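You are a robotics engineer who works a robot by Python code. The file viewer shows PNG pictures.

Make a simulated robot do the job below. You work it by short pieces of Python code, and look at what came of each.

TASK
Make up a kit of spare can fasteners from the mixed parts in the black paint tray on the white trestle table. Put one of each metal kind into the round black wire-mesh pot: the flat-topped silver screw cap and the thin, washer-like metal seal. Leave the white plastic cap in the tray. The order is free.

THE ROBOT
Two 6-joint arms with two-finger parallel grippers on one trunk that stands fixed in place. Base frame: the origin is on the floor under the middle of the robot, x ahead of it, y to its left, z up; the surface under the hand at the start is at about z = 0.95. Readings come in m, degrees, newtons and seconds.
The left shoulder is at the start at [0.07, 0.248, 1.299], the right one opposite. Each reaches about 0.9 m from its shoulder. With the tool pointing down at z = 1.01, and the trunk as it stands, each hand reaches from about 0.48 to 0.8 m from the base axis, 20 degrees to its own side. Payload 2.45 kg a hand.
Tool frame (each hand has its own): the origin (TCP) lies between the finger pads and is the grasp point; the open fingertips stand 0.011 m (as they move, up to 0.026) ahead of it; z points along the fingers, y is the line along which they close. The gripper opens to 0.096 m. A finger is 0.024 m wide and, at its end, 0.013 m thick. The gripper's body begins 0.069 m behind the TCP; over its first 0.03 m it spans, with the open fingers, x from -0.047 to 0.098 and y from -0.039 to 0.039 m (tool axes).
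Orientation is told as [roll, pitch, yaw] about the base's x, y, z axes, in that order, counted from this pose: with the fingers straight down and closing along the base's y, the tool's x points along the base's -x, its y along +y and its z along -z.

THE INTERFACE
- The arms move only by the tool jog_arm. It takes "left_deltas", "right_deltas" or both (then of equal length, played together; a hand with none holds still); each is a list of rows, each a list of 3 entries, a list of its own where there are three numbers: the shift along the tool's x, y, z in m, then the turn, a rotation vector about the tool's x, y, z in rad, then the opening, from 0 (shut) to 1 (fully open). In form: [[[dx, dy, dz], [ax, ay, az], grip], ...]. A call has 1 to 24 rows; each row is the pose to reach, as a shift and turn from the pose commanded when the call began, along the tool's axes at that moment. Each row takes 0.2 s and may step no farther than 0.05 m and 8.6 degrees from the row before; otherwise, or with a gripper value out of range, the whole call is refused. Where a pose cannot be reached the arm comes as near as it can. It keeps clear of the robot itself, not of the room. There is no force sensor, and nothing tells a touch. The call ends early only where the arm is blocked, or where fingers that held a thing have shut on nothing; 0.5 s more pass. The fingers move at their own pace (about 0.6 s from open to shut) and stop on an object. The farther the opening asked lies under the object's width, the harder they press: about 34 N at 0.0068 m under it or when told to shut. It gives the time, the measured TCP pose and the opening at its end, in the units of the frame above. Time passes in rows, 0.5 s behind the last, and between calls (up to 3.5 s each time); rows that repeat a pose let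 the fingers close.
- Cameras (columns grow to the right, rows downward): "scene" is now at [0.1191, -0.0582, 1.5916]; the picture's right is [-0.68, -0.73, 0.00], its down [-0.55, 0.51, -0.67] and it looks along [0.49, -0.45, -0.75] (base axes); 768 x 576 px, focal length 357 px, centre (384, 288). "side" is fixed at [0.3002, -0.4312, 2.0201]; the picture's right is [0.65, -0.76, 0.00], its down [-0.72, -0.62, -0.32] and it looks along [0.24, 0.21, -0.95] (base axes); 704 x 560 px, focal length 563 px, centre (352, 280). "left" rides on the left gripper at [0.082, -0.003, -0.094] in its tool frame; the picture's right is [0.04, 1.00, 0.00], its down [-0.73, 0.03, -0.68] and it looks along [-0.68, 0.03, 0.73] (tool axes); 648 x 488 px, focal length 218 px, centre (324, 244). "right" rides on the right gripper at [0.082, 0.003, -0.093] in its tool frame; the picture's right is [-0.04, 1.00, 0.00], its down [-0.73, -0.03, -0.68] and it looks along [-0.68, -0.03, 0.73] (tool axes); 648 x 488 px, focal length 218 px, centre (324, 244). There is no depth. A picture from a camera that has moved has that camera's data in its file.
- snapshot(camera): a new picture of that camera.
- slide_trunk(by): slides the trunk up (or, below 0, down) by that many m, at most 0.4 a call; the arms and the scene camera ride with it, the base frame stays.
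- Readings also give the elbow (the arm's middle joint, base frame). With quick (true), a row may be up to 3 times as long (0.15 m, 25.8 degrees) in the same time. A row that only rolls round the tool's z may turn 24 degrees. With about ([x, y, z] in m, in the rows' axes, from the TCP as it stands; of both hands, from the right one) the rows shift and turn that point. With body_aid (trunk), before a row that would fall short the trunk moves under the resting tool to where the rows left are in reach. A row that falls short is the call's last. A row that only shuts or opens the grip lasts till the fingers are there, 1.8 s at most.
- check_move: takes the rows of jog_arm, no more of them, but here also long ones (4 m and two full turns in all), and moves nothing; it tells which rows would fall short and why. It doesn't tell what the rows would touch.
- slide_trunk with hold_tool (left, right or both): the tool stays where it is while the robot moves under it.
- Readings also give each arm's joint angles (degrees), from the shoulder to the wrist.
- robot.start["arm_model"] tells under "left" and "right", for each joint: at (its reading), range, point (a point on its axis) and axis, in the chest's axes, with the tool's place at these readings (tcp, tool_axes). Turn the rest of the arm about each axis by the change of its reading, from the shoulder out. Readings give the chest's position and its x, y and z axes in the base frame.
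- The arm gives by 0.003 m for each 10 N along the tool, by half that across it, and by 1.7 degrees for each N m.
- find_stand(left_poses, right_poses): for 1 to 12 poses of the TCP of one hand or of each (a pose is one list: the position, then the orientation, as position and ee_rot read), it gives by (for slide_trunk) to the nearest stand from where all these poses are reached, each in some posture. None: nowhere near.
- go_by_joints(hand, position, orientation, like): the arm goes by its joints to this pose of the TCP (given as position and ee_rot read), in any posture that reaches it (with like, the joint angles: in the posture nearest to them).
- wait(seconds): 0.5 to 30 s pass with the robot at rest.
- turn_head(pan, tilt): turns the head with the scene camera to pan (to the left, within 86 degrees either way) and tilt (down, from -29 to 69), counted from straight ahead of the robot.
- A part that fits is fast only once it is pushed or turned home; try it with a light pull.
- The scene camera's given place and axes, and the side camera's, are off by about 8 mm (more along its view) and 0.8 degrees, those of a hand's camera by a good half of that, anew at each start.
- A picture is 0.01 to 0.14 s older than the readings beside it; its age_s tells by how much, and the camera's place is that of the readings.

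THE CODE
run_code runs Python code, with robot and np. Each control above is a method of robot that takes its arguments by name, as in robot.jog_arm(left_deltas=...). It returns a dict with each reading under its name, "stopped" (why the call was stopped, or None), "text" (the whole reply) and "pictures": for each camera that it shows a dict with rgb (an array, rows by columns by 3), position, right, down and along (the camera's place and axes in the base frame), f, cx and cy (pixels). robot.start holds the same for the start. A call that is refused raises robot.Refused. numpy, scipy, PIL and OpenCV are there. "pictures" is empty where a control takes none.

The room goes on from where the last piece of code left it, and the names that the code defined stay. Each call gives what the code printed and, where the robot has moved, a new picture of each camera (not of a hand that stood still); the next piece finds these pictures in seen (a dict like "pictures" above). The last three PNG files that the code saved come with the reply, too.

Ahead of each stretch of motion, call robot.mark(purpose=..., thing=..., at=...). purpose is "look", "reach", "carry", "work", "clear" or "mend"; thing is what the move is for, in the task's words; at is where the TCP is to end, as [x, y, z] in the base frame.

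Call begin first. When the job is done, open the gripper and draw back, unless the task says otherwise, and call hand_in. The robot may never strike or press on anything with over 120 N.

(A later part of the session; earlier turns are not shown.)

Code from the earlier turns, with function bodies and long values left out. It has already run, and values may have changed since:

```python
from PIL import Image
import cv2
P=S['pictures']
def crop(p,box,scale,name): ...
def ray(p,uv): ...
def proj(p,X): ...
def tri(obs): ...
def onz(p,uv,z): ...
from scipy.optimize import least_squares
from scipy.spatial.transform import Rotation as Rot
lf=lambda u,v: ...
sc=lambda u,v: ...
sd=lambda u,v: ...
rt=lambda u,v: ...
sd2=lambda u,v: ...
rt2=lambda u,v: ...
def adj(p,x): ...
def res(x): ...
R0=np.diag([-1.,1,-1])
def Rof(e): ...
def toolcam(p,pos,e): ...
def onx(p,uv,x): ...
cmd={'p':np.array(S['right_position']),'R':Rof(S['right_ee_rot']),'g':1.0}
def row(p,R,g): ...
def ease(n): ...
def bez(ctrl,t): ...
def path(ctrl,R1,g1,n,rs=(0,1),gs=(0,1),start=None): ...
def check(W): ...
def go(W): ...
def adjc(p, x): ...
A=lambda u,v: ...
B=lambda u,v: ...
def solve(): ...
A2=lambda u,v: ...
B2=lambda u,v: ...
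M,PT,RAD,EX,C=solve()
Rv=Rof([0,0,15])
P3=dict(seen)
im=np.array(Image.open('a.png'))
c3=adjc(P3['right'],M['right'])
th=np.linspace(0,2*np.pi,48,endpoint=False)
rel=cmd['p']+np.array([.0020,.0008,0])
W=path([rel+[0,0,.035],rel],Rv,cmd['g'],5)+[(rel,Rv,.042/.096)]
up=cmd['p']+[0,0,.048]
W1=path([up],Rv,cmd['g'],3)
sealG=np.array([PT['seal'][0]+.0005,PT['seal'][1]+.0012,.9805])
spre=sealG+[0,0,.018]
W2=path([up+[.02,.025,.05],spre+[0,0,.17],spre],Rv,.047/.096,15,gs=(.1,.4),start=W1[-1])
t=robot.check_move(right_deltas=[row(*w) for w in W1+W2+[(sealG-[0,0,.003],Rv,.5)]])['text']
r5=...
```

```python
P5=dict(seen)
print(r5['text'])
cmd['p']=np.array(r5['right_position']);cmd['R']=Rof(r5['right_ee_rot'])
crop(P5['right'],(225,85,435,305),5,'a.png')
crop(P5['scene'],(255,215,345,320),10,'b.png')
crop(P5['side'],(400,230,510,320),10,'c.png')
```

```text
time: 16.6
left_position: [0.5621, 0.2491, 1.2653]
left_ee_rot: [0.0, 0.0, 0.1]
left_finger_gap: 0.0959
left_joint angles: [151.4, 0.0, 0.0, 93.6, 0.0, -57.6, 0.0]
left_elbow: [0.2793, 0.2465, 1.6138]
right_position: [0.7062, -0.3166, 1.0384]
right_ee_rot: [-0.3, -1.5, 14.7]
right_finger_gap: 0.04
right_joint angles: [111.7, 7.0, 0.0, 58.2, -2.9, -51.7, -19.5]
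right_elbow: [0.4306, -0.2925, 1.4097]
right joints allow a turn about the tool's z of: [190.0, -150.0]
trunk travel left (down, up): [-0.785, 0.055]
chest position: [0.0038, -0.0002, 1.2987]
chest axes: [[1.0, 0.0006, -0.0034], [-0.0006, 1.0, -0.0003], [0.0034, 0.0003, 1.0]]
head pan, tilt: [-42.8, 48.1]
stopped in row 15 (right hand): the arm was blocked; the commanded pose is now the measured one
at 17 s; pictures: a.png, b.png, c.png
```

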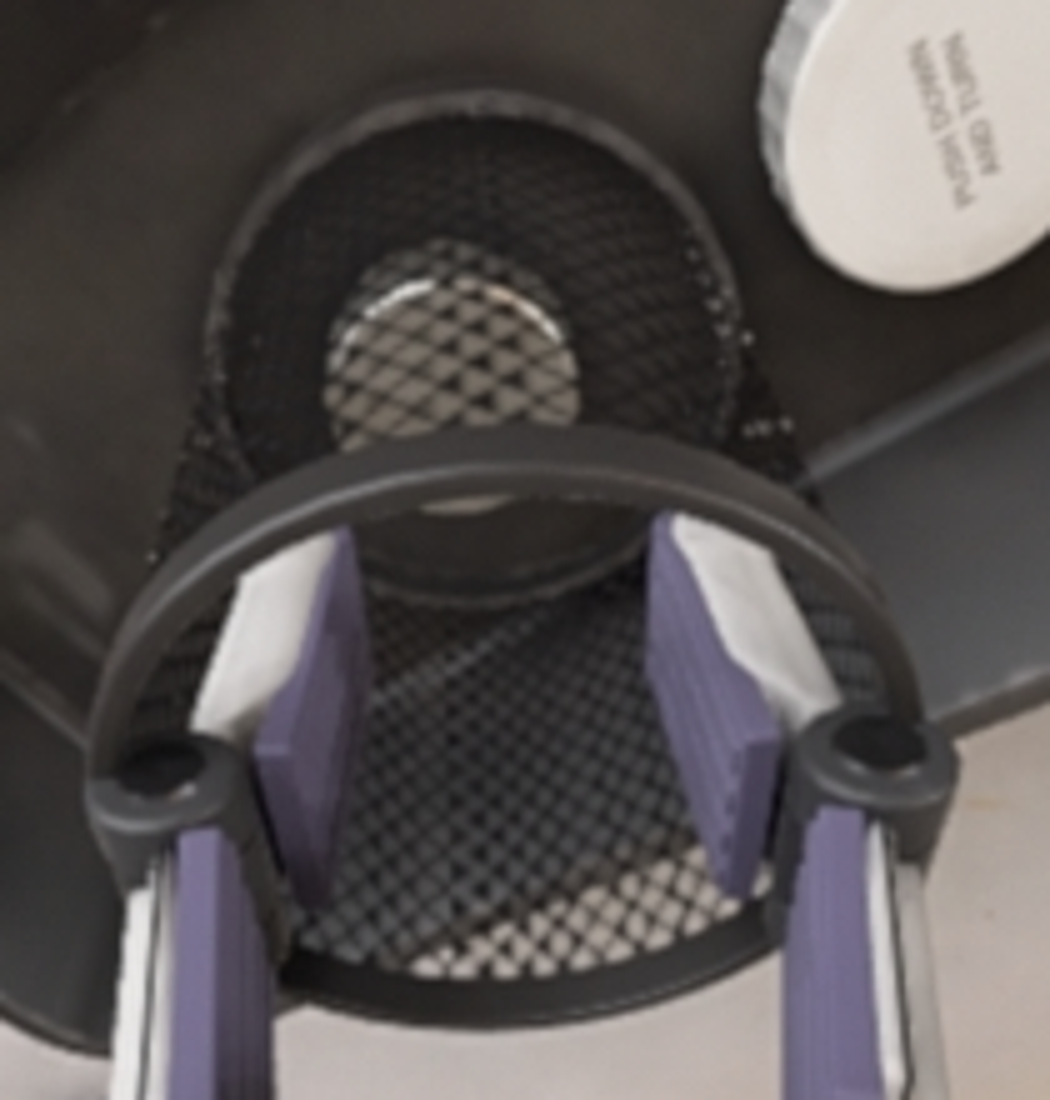

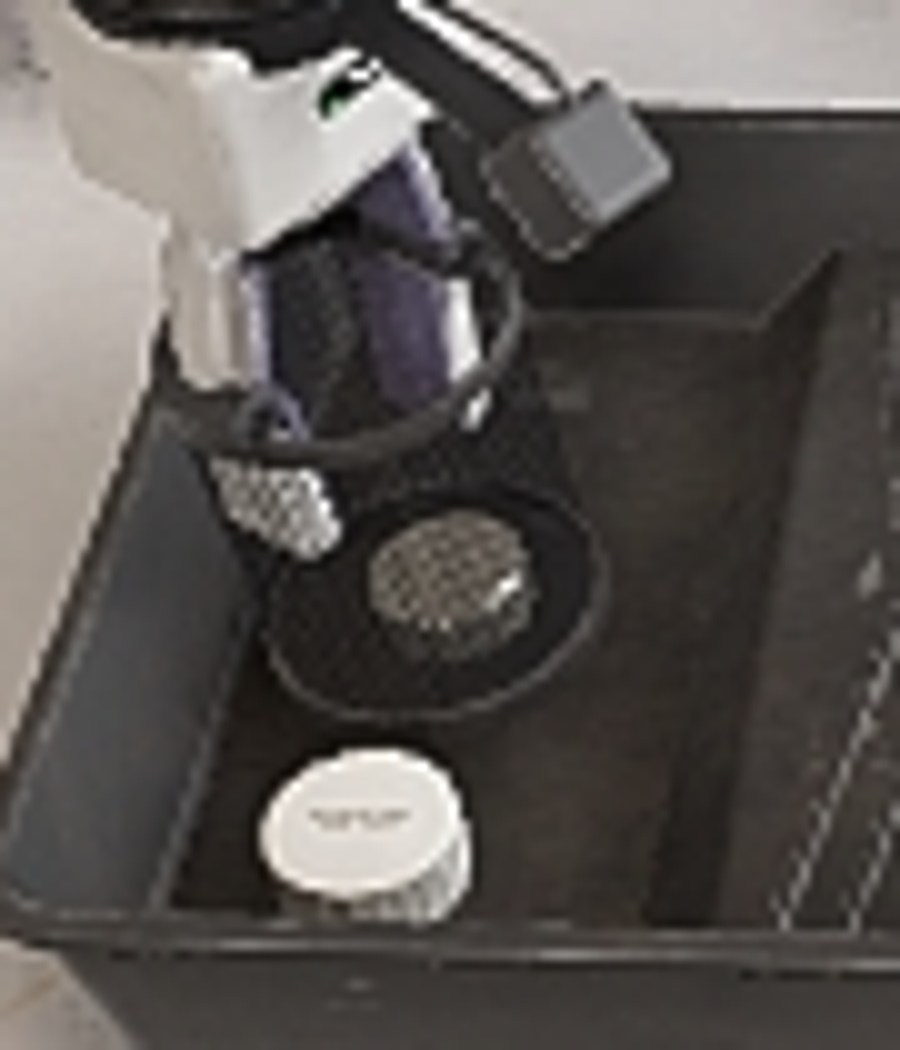

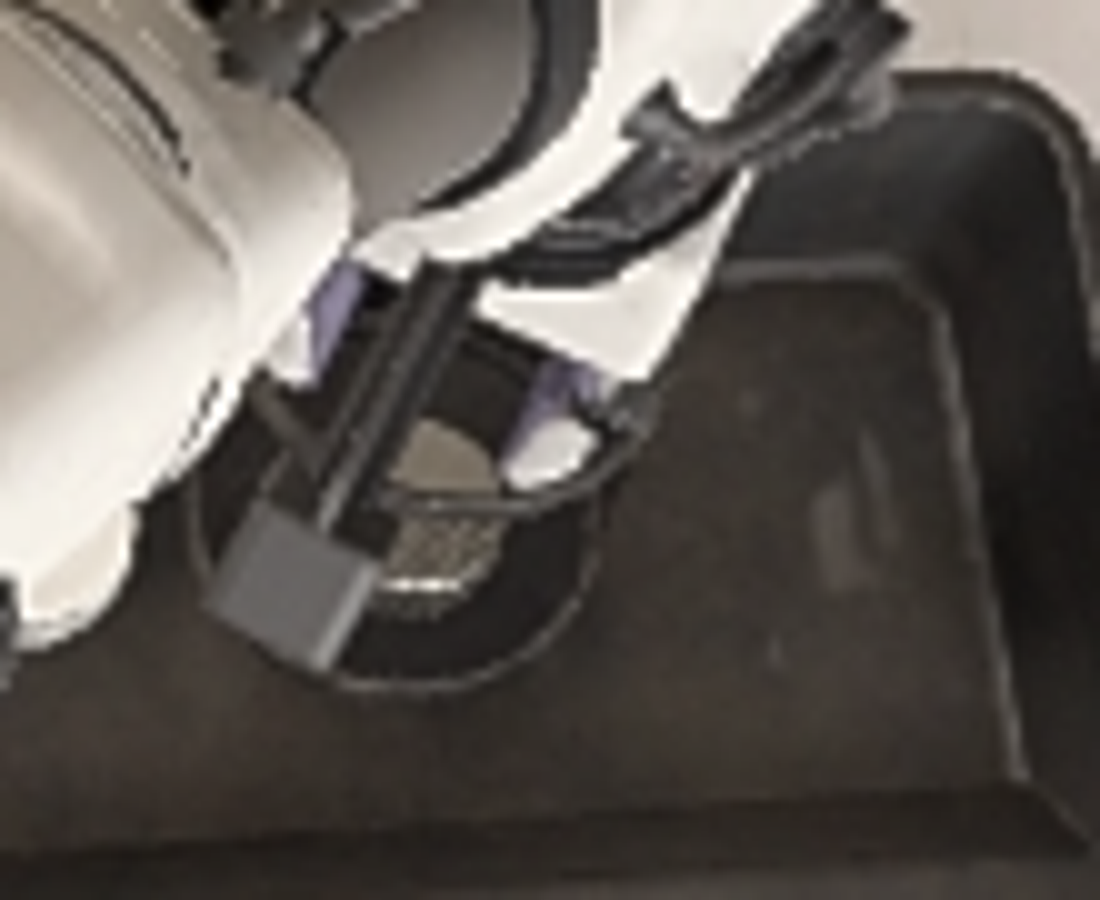

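```python
A5=lambda u,v:(225+u/5,85+v/5)
def fitpot(cam,top,bot,x0,H=None):
    def onpl(uv,c,n):
        o,d=ray(cam,uv);return o+d*((c-o)@n)/(d@n)
    def res(x):
        n=np.array([x[3],x[4],1]);n/=np.linalg.norm(n);c=x[:3];b=c-n*x[5]
        r=[(np.linalg.norm(onpl(uv,c,n)-c)-.0413)/.0005 for uv in top]+[(np.linalg.norm(onpl(uv,b,n)-b)-.0413)/.0005 for uv in bot]
        if H:r.append((x[5]-H)/.001)
        return r
    s=least_squares(res,x0,x_scale=.001);print(s.x.round(4),s.fun.round(1));return s.x
A3=lambda u,v:(255+u/7,85+v/7)
x3=fitpot(adjc(P3['right'],M['right']),[A3(*q) for q in[(127,670),(205,450),(530,285),(830,425),(918,660),(400,1022),(340,335),(700,322)]],[A3(*q) for q in[(240,340),(325,180),(515,97),(700,170),(787,340)]],[.474,-.588,1.043,0,0,.09])
x5=fitpot(adjc(P5['right'],M['right']),[A5(*q) for q in[(85,770),(130,610),(300,465),(540,422),(750,465),(880,590),(922,710),(500,1030),(300,992),(700,990)]],[A5(*q) for q in[(205,340),(470,87),(742,340),(290,165),(660,160)]],[.706,-.317,1.05,0,0,.09],H=x3[5])
n5=np.r_[x5[3:5],1];n5/=np.linalg.norm(n5)
print('in tool',cmd['R'].T@(x5[:3]-cmd['p']),cmd['R'].T@n5,'bottom',x5[:3]-n5*x5[5])
```

```text
[ 0.4732 -0.5885  1.0456 -0.0165 -0.0039  0.0945] [-1.  -0.9  1.1 -0.6 -1.4  1.   0.1  0.8  0.4 -0.3  0.3  0.4  0.2]
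[ 0.702  -0.3171  1.0557  0.0105  0.0569  0.093 ] [-0.4 -1.   0.6  0.3  0.9 -1.6 -1.2  0.8 -2.2  1.2  2.8 -0.1  1.6 -0.2
 -0.1 -1.6]
in tool [ 0.00374864  0.00046754 -0.01743046] [-0.05067387  0.04702743 -0.99760743] bottom [ 0.70101709 -0.32240512  0.96288953]
at 17 s; pictures: none, as the robot has not moved
```

```python
robot.mark(purpose="mend",thing="round black wire-mesh pot",at=[.477,-.588,1.029])
r6=go(path([cmd['p']+[0,0,.03]],cmd['R'],cmd['g'],3))
```

```text
stopped None t 18.4 cmd [ 0.7062 -0.3166  1.0684] pos [0.7045, -0.3202, 1.0661] [-0.5, -1.2, 14.8] gap 0.04 [114.8, 7.2, 0.0, 59.5, -3.7, -53.7, -19.2] [0.0065, -0.0, 1.2986]
at 18 s; pictures: scene, right, side
```

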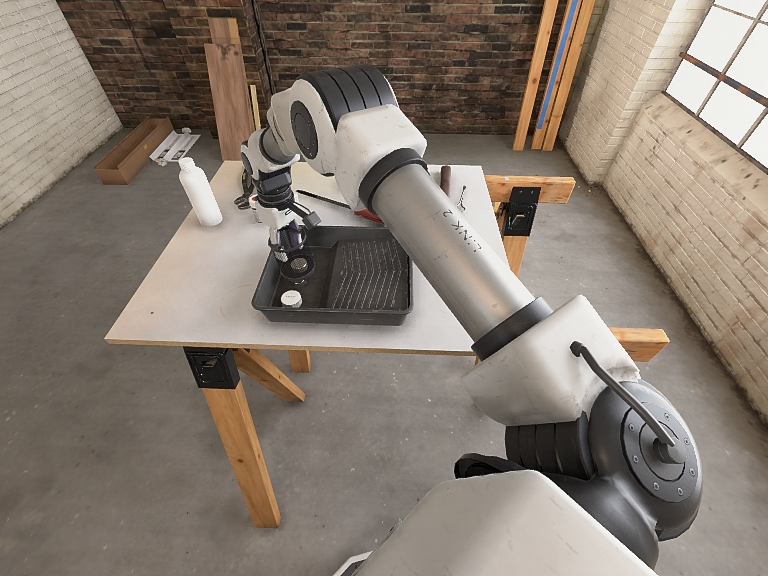

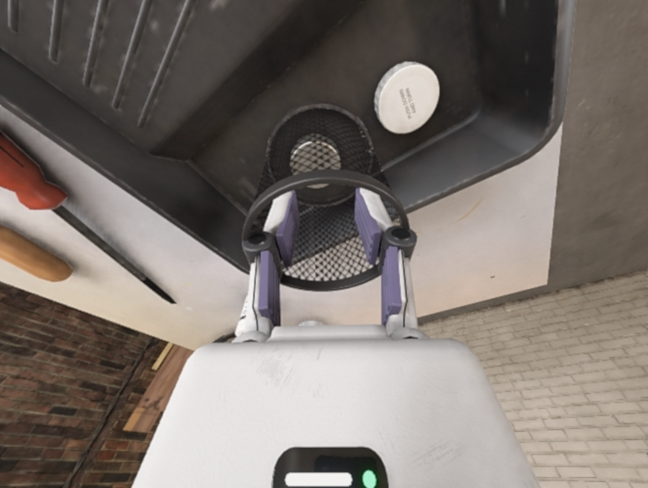

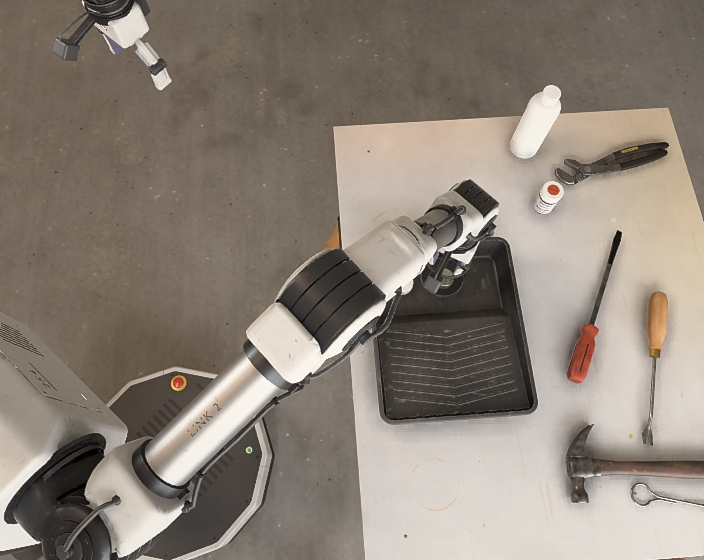

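```python
R5=Rof(r5['right_ee_rot']);ct=R5.T@(x5[:3]-np.array(r5['right_position']));nt=R5.T@n5
nw=Rv@nt;ax=np.cross(nw,[0,0,1]);Rp=Rot.from_rotvec(ax*0.95).as_matrix()@Rv
off=np.array(r6['right_position'])-cmd['p']
dn=np.array([.4737,-.5885,1.0465])-Rp@ct-np.array([off[0],off[1],off[2]])*.6
print(Rot.from_matrix(Rp@R0).as_euler('xyz',degrees=True),dn)
W=path([cmd['p']+[0,0,.13],dn+[.02,.02,.15],dn+[-.01,-.01,.14],dn],Rp,cmd['g'],22,rs=(.15,.7))
print(np.array([w[0] for w in W]).round(3))
t=robot.check_move(right_deltas=[row(*w) for w in W])['text'];print(t)
# tray's right rim
for uv in[(385,421),(530,414)]:print(onz(C['side'],uv,1.01))
```

```text
[ 2.561728   -2.75731037 14.93833735] [ 0.47906766 -0.58485716  1.03064658]
[[ 0.706 -0.317  1.078]
 [ 0.704 -0.32   1.091]
 [ 0.699 -0.326  1.105]
 [ 0.69  -0.336  1.12 ]
 [ 0.679 -0.349  1.133]
 [ 0.665 -0.366  1.143]
 [ 0.649 -0.384  1.152]
 [ 0.632 -0.405  1.159]
 [ 0.614 -0.426  1.164]
 [ 0.596 -0.448  1.167]
 [ 0.577 -0.471  1.168]
 [ 0.558 -0.493  1.167]
 [ 0.539 -0.515  1.163]
 [ 0.521 -0.536  1.157]
 [ 0.505 -0.555  1.146]
 [ 0.491 -0.57   1.13 ]
 [ 0.483 -0.58   1.11 ]
 [ 0.479 -0.585  1.089]
 [ 0.478 -0.586  1.07 ]
 [ 0.478 -0.586  1.054]
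 [ 0.478 -0.585  1.04 ]
 [ 0.479 -0.585  1.031]]
every row is in reach
[ 0.41740204 -0.41540368  1.01      ]
[ 0.59287583 -0.59962528  1.01      ]
at 21 s; pictures: scene, side
```

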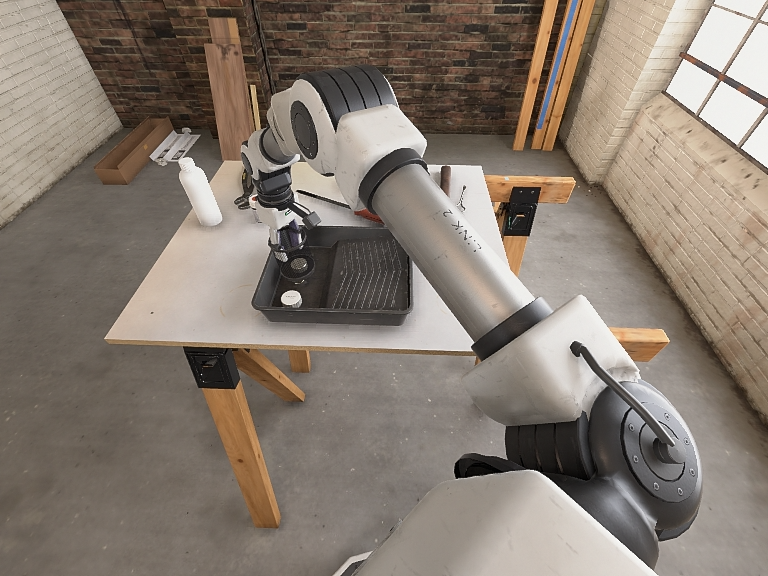

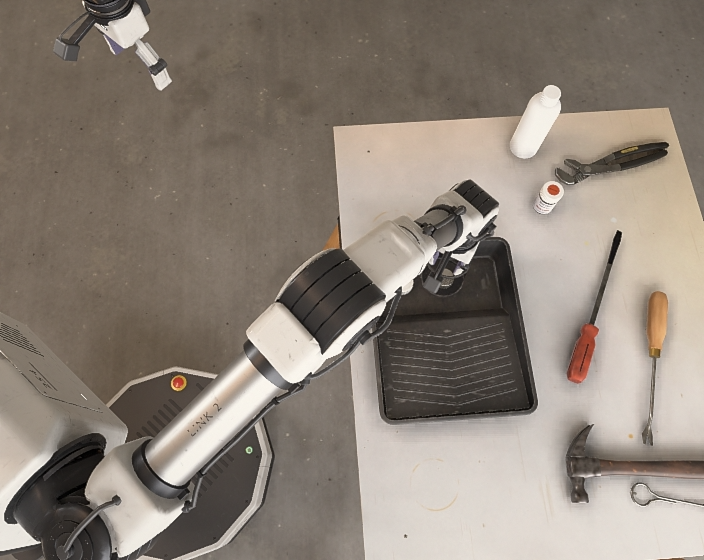

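```python
W=W[:-1]+[(dn+[0,0,.003],Rp,cmd['g']),W[-1]]
robot.mark(purpose="mend",thing="round black wire-mesh pot",at=[float(v) for v in dn])
r7=go(W)
```

```text
stopped None t 26.2 cmd [ 0.4791 -0.5849  1.0306] pos [0.4779, -0.5882, 1.0311] [2.6, -2.4, 15.2] gap 0.04 [139.8, 58.7, 0.0, 89.8, -54.6, -48.0, -18.1] [0.0043, -0.0012, 1.2988]
at 26 s; pictures: scene, right, side
```

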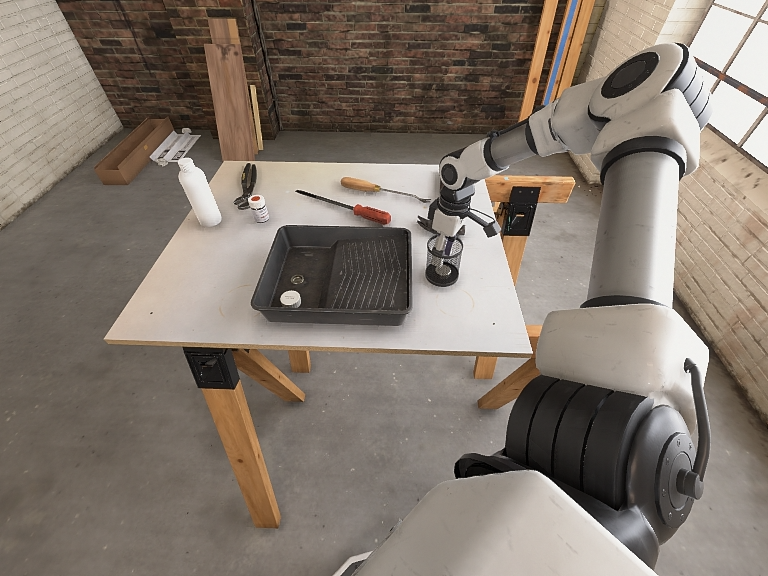

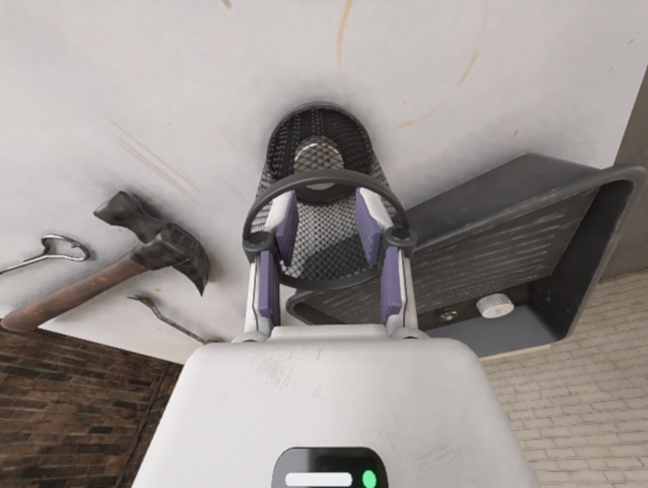

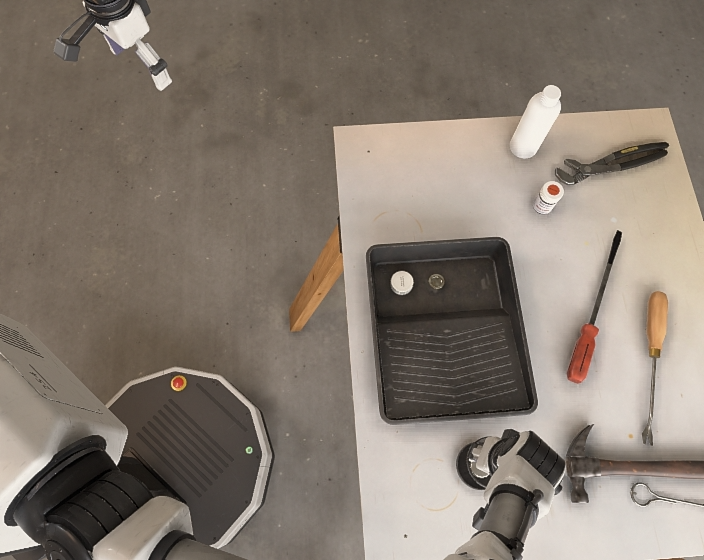

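```python
P7=dict(seen)
def pair(ps,box,scale,name):
    ims=[Image.fromarray(p['rgb']).crop(box) for p in ps]
    ims=[np.array(i.resize((i.width*scale,i.height*scale),Image.BICUBIC)) for i in ims]
    Image.fromarray(np.hstack(ims)).save(name)
pair([P3['scene'],P7['scene']],(410,225,475,300),10,'a.png')
pair([P3['side'],P7['side']],(445,420,510,500),10,'b.png')
pair([P['side'],P7['side']],(380,255,455,305),9,'c.png')
```

```text
at 26 s; pictures: a.png, b.png, c.png
```

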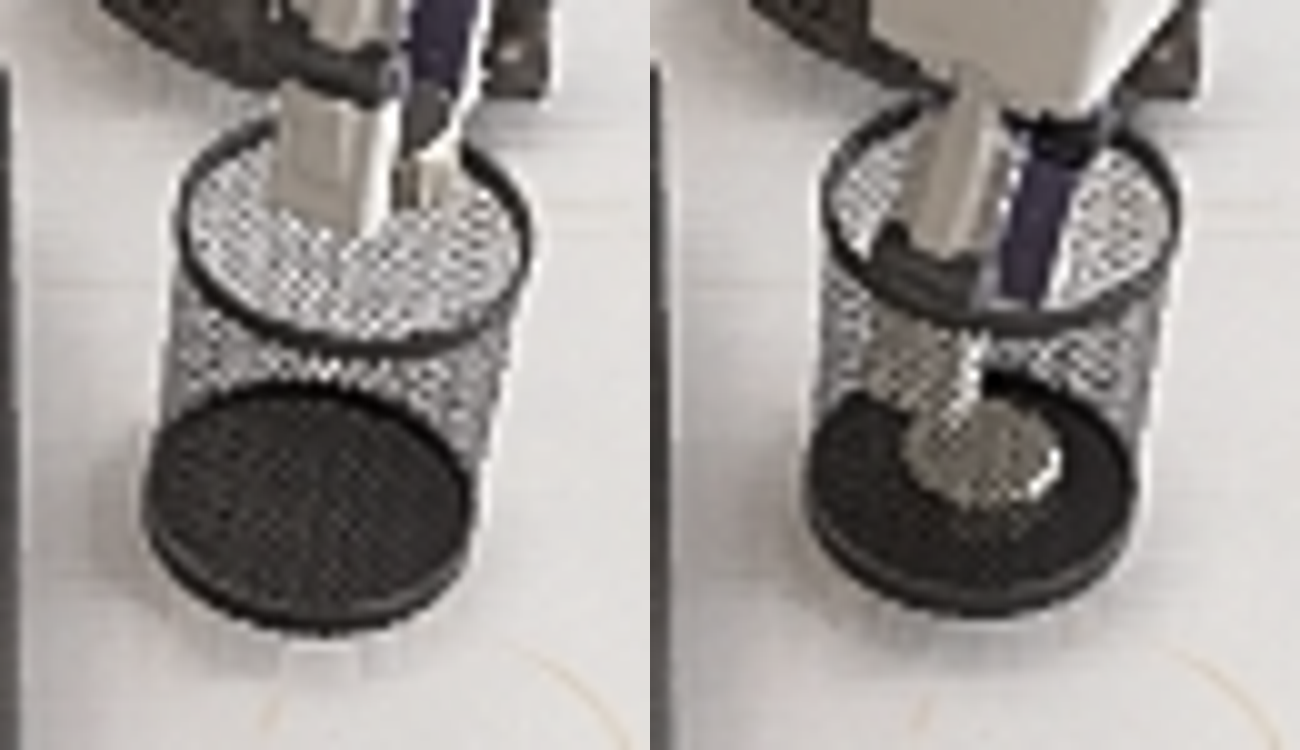

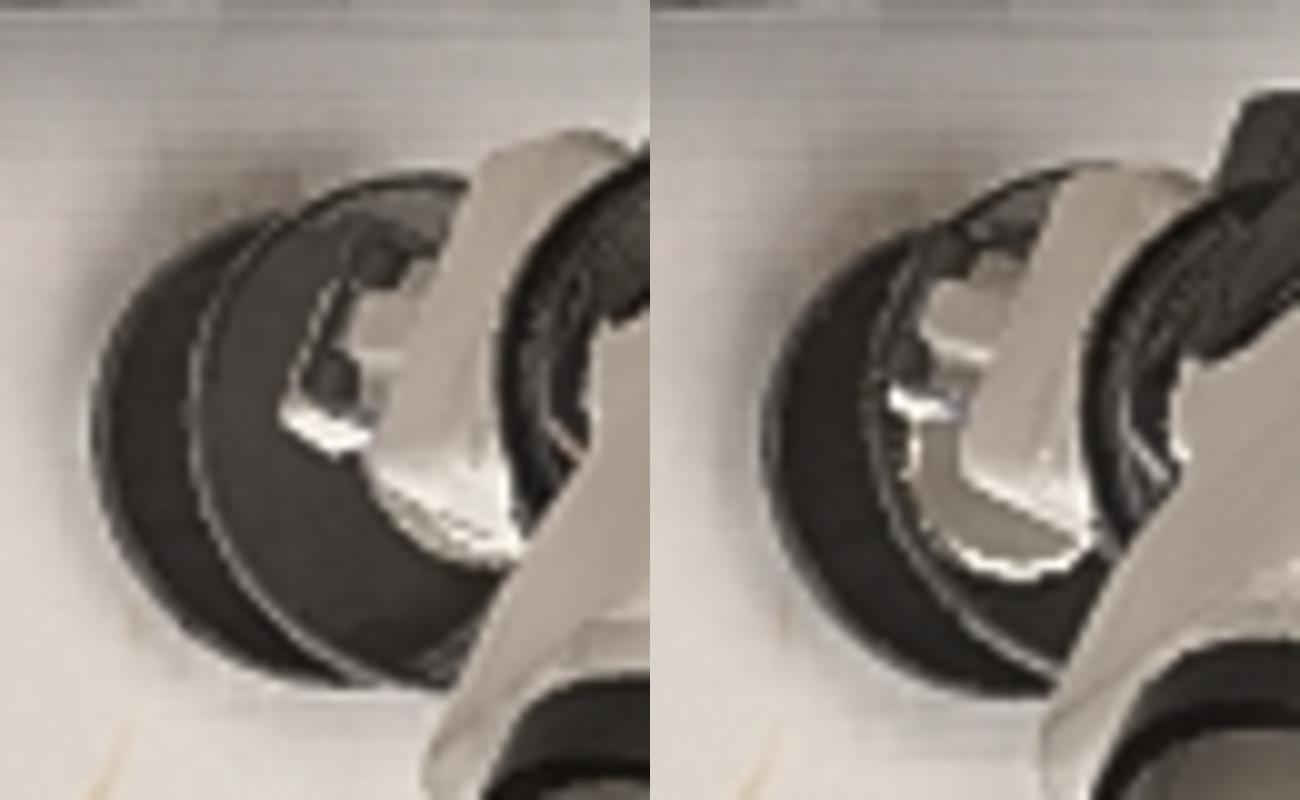

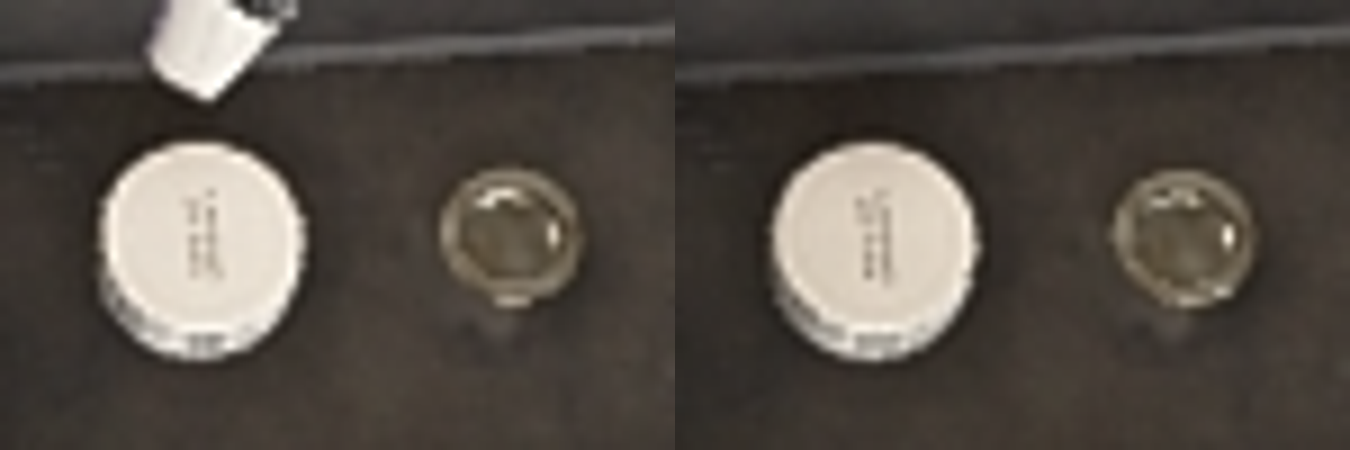

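```python
up=cmd['p']+[-.003,-.001,.06]
robot.mark(purpose="mend",thing="round black wire-mesh pot",at=[float(v) for v in up])
g=.024/.096
W=[(cmd['p'],cmd['R'],g)]
W+=path([up],Rv,g,5,start=W[0])
r8=go(W)
```

```text
stopped None t 28.3 cmd [ 0.4761 -0.5859  1.0906] pos [0.477, -0.5877, 1.0908] [-0.2, 0.4, 15.3] gap 0.0241 [148.5, 57.9, 0.0, 91.7, -59.2, -57.7, -13.3] [0.0042, -0.001, 1.2988]
at 28 s; pictures: scene, right, side
```

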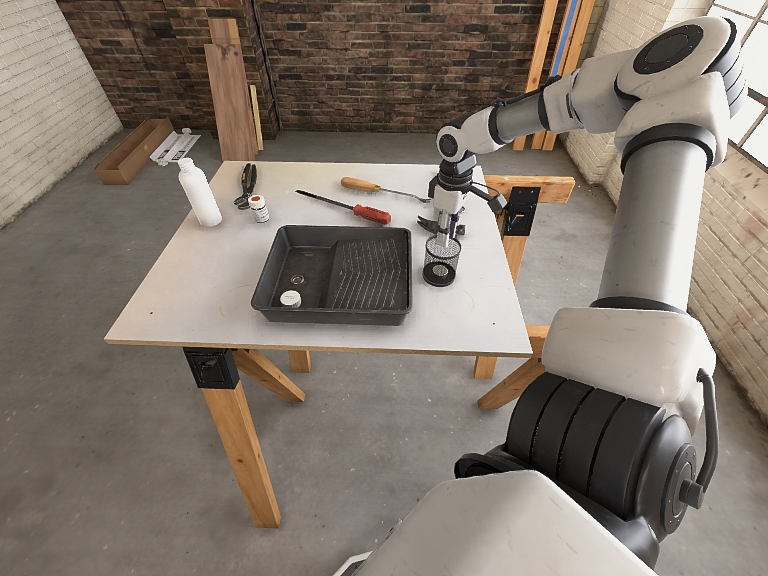

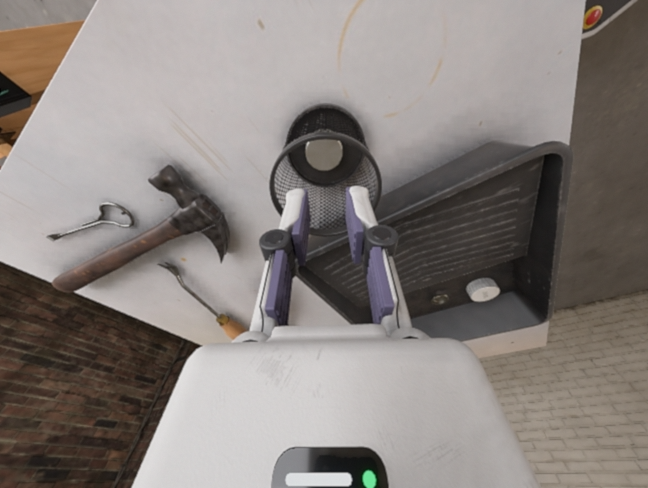

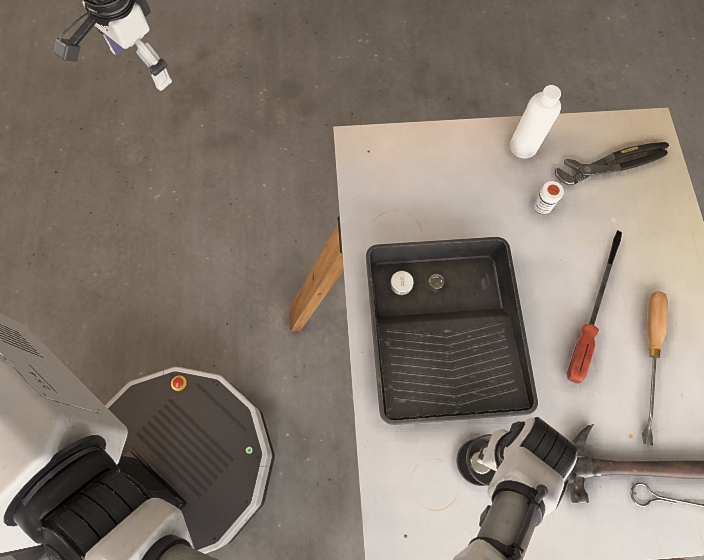

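```python
P8=dict(seen)
off=np.array([-.0007,-.0029,-.0005])
sealG=np.array([PT['seal'][0],PT['seal'][1],.9805])-off
spre=sealG+[0,0,.018]
W=path([cmd['p']+[.03,.035,.04],spre+[0,0,.16],spre],Rv,.047/.096,15,gs=(.2,.5))
robot.mark(purpose="reach",thing="thin, washer-like metal seal",at=[float(v) for v in sealG])
r9=go(W)
```

```text
stopped None t 32.3 cmd [ 0.7001 -0.3161  0.999 ] pos [0.6987, -0.3187, 0.9962] [-0.1, 0.4, 15.1] gap 0.047 [107.3, 7.0, 0.0, 56.7, -3.0, -50.5, -19.8] [0.006, 0.0001, 1.298]
at 32 s; pictures: scene, right, side
```

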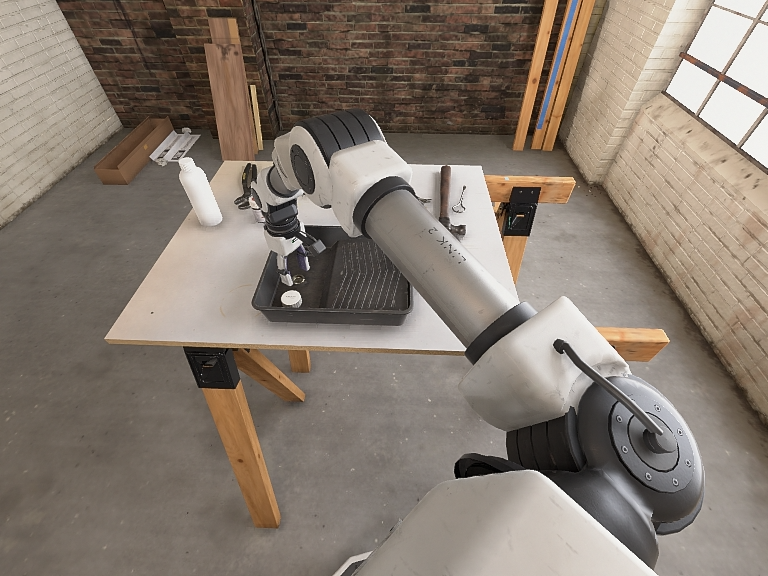

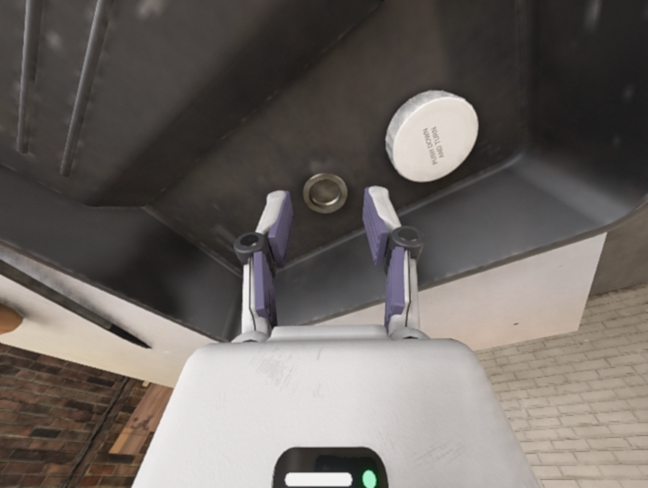

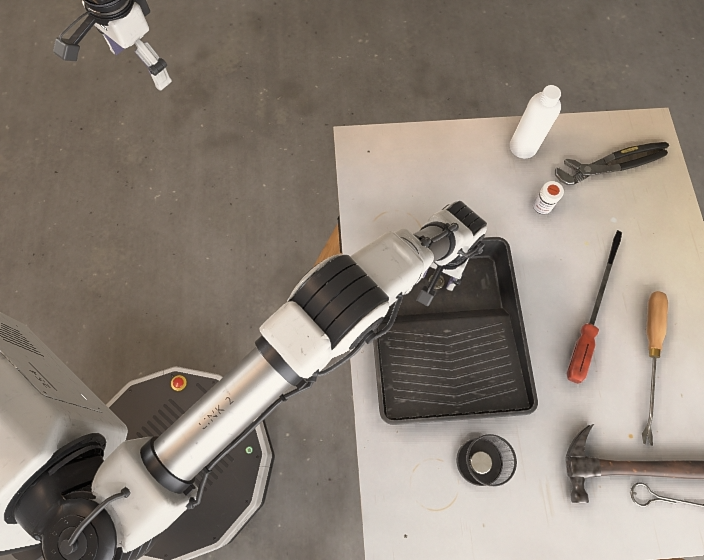

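```python
P9=dict(seen)
c9=adjc(P9['right'],M['right'])
crop(P9['right'],(285,155,365,230),12,'a.png')
im=np.array(Image.open('a.png'))
for uv in proj(c9,PT['seal']+RAD['seal']*np.c_[np.cos(th),np.sin(th),0*th]):
    cv2.circle(im,(int((uv[0]-285)*12),int((uv[1]-155)*12)),2,(255,0,0),-1)
Image.fromarray(im).save('a.png')
crop(P8['right'],(255,85,405,245),7,'b.png')
```

```text
at 32 s; pictures: a.png, b.png
```

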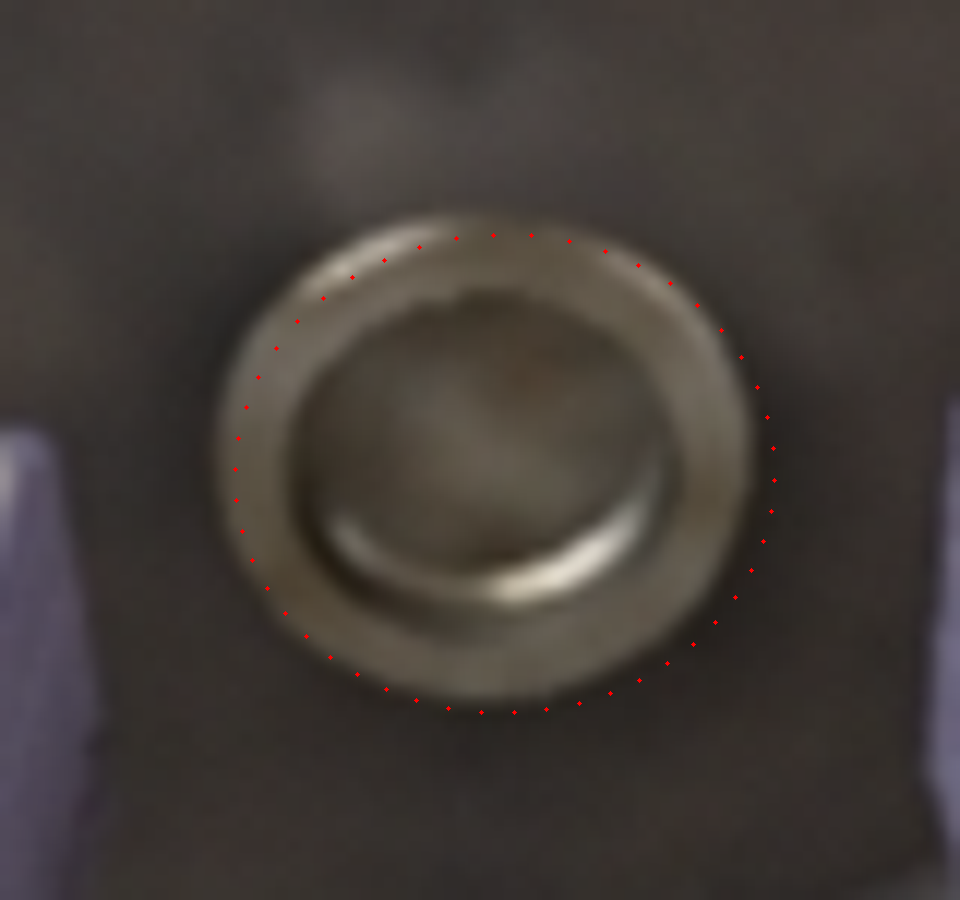

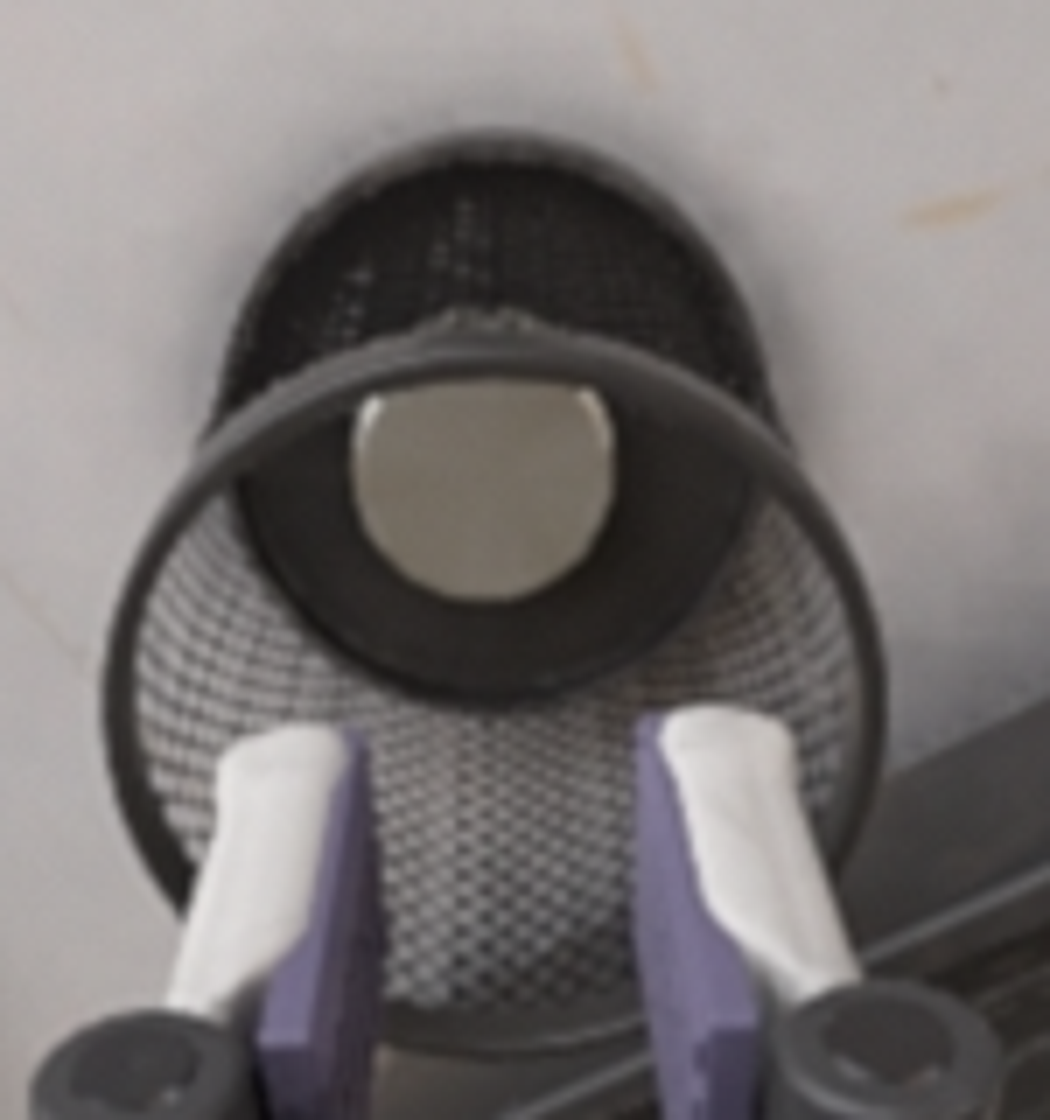

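```python
x8=fitpot(adjc(P8['right'],M['right']),[A3(*q) for q in[(100,705),(185,475),(500,332),(795,460),(888,700),(520,1056),(310,380),(670,370),(180,915)]],[A3(*q) for q in[(222,380),(305,215),(500,127),(680,200),(768,370)]],[.474,-.588,1.043,0,0,.09])
sealG=cmd['p']+[0,-.0016,-.0157]
robot.mark(purpose="reach",thing="thin, washer-like metal seal",at=[float(v) for v in sealG])
r10=go(path([sealG],Rv,cmd['g'],4)+[(sealG,Rv,.026/.096)])
```

```text
[ 0.48   -0.5886  1.0449 -0.0075 -0.0026  0.0931] [-0.1 -0.3  0.5 -0.  -0.6  0.2 -0.4  0.3  0.2  0.4 -0.8  0.5  0.3 -0.1]
stopped None t 34.2 cmd [ 0.7001 -0.3177  0.9833] pos [0.6995, -0.3215, 0.9795] [0.0, 0.3, 15.0] gap 0.0308 [105.1, 7.2, 0.0, 54.9, -2.6, -50.2, -20.4] [0.0059, 0.0002, 1.298]
at 34 s; pictures: scene, right, side
```

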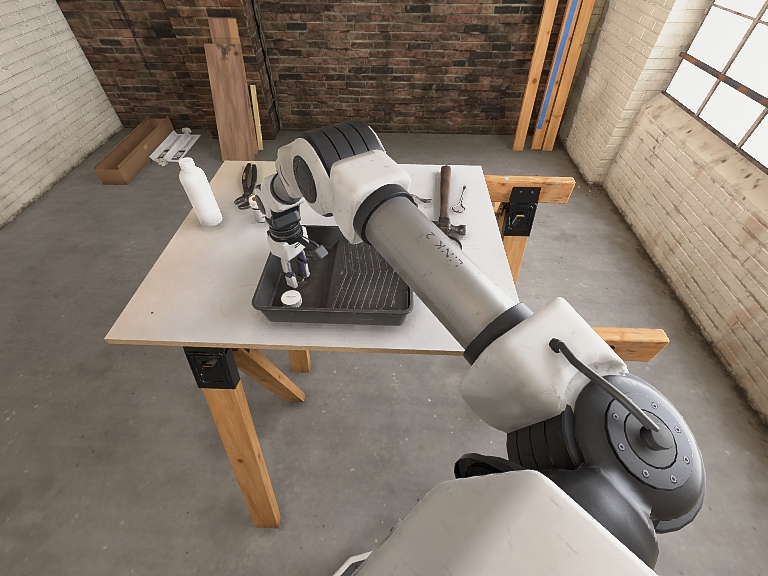

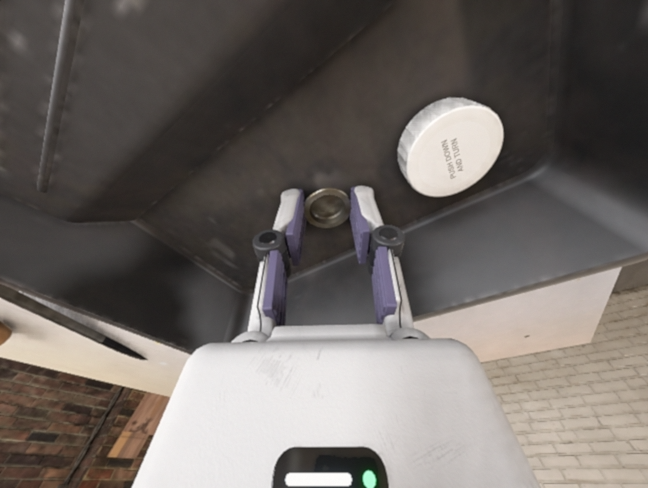

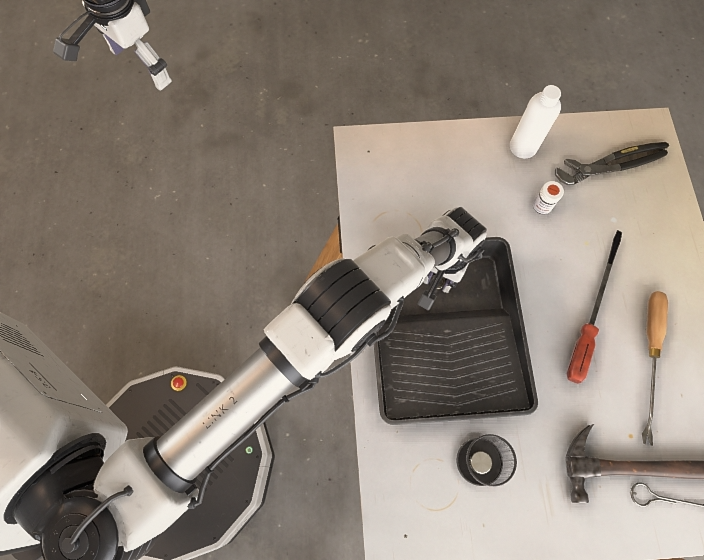

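```python
hov=np.array([.4804,-.5859,1.088])
W=path([cmd['p']+[0,0,.17],hov+[.045,.045,.085],hov],Rv,cmd['g'],16)
robot.mark(purpose="carry",thing="thin, washer-like metal seal",at=[.480,-.5886,1.039])
r11=go(W)
```

```text
stopped None t 38.3 cmd [ 0.4804 -0.5859  1.088 ] pos [0.4802, -0.5886, 1.0878] [-0.2, 0.2, 15.0] gap 0.0308 [147.2, 57.1, 0.0, 90.9, -57.9, -56.7, -14.1] [0.0044, -0.0015, 1.2981]
at 38 s; pictures: scene, right, side
```

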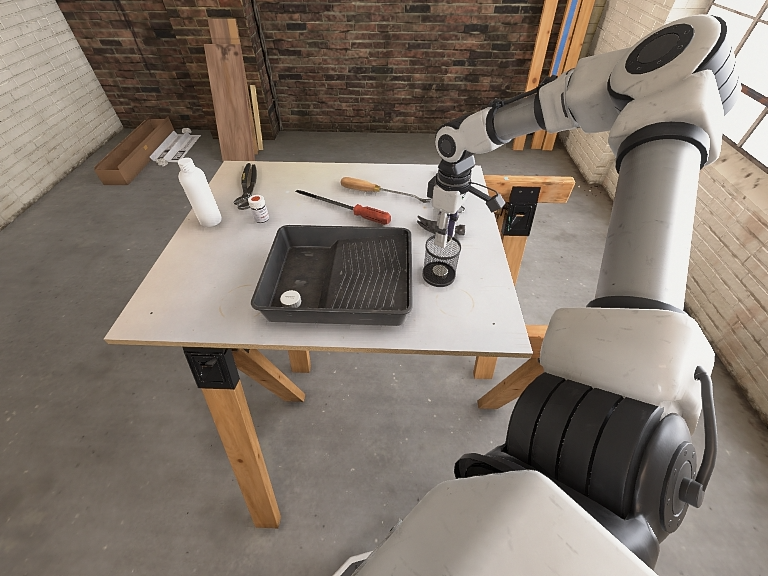

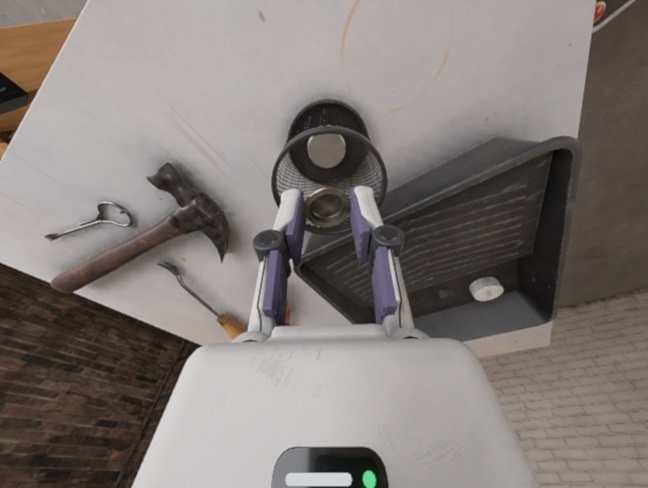

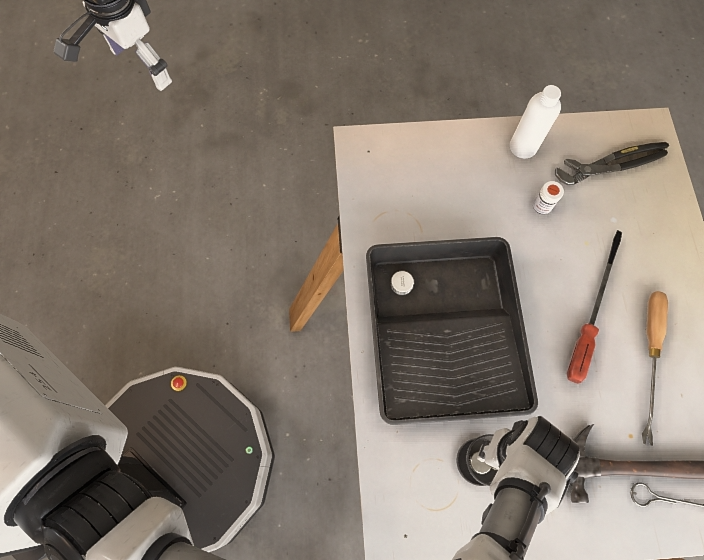

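```python
rel=cmd['p']+[0,.0005,0];rel[2]=1.038
robot.mark(purpose="carry",thing="thin, washer-like metal seal",at=[float(v) for v in rel])
r12=go(path([rel],Rv,cmd['g'],5)+[(rel,Rv,.035/.096)])
```

```text
stopped None t 40.0 cmd [ 0.4804 -0.5854  1.038 ] pos [0.4801, -0.5887, 1.0364] [-0.1, 0.3, 15.1] gap 0.0349 [139.2, 56.3, 0.0, 89.9, -56.5, -49.3, -15.1] [0.0044, -0.0013, 1.2981]
at 40 s; pictures: scene, right, side
```

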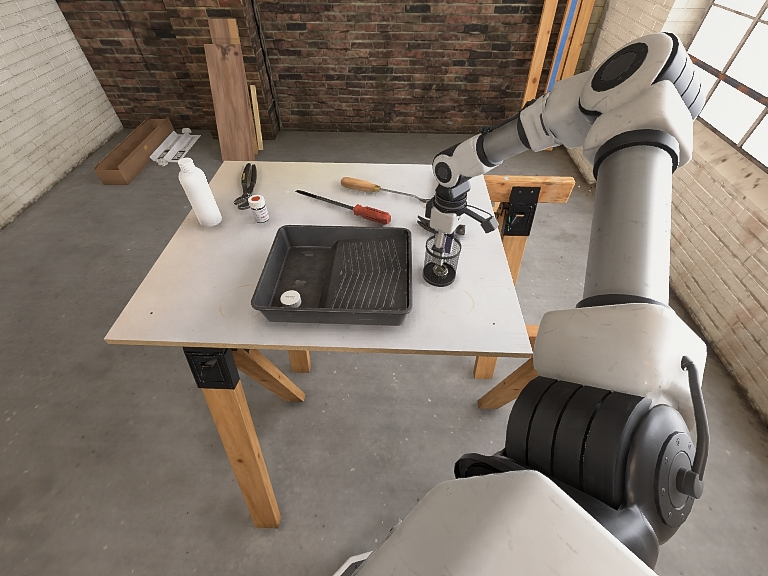

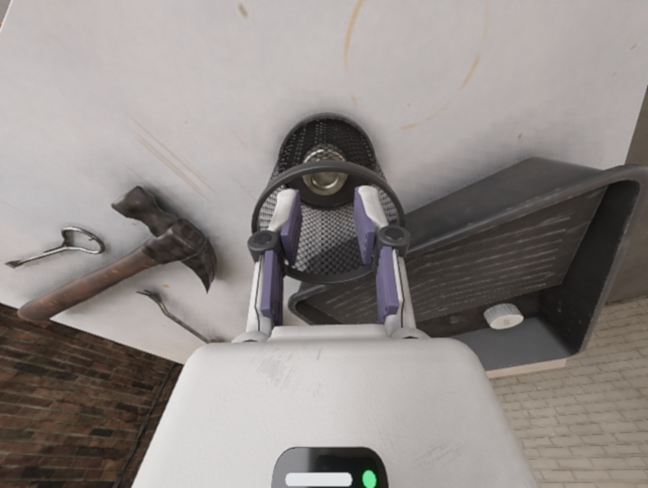

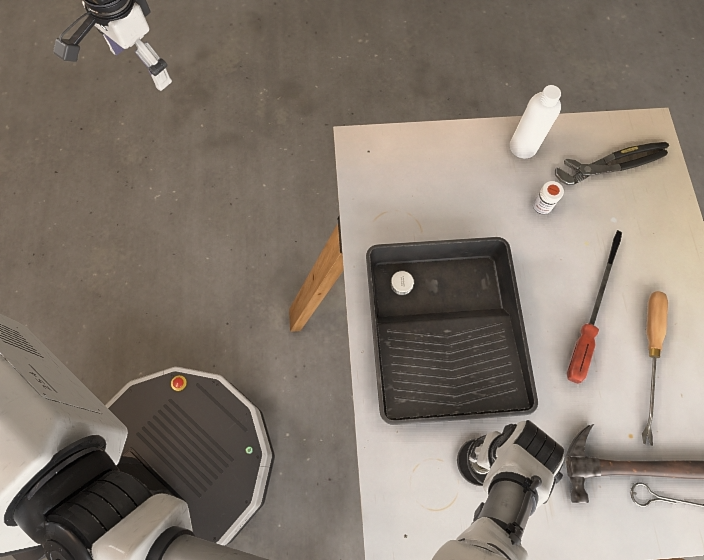

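```python
end=cmd['p']+[.03,.03,.18]
W=path([cmd['p']+[0,0,.10],cmd['p']+[0,0,.14],end],Rv,1.0,11,gs=(.65,1))
print([(w[0].round(3).tolist(),round(w[2],2)) for w in W])
t=robot.check_move(right_deltas=[row(*w) for w in W])['text'];print(t)
if 'every row' in t:
    robot.mark(purpose="clear",thing="round black wire-mesh pot",at=[float(v) for v in end])
    r13=go(W)
```

```text
[([0.48, -0.585, 1.047], np.float64(0.36)), ([0.48, -0.585, 1.061], np.float64(0.36)), ([0.48, -0.585, 1.079], np.float64(0.36)), ([0.481, -0.585, 1.1], np.float64(0.36)), ([0.482, -0.584, 1.122], np.float64(0.36)), ([0.483, -0.582, 1.145], np.float64(0.36)), ([0.487, -0.579, 1.167], np.float64(0.41)), ([0.493, -0.573, 1.186], np.float64(0.61)), ([0.499, -0.566, 1.201], np.float64(0.78)), ([0.506, -0.56, 1.212], np.float64(0.91)), ([0.51, -0.555, 1.218], np.float64(1.0))]
every row is in reach
stopped None t 42.6 cmd [ 0.5104 -0.5554  1.218 ] pos [0.5106, -0.5577, 1.2193] [-0.3, 0.6, 15.2] gap 0.096 [154.4, 45.1, 0.0, 85.4, -44.2, -67.9, -18.5] [0.0042, -0.0012, 1.2995]
at 43 s; pictures: scene, right, side
```

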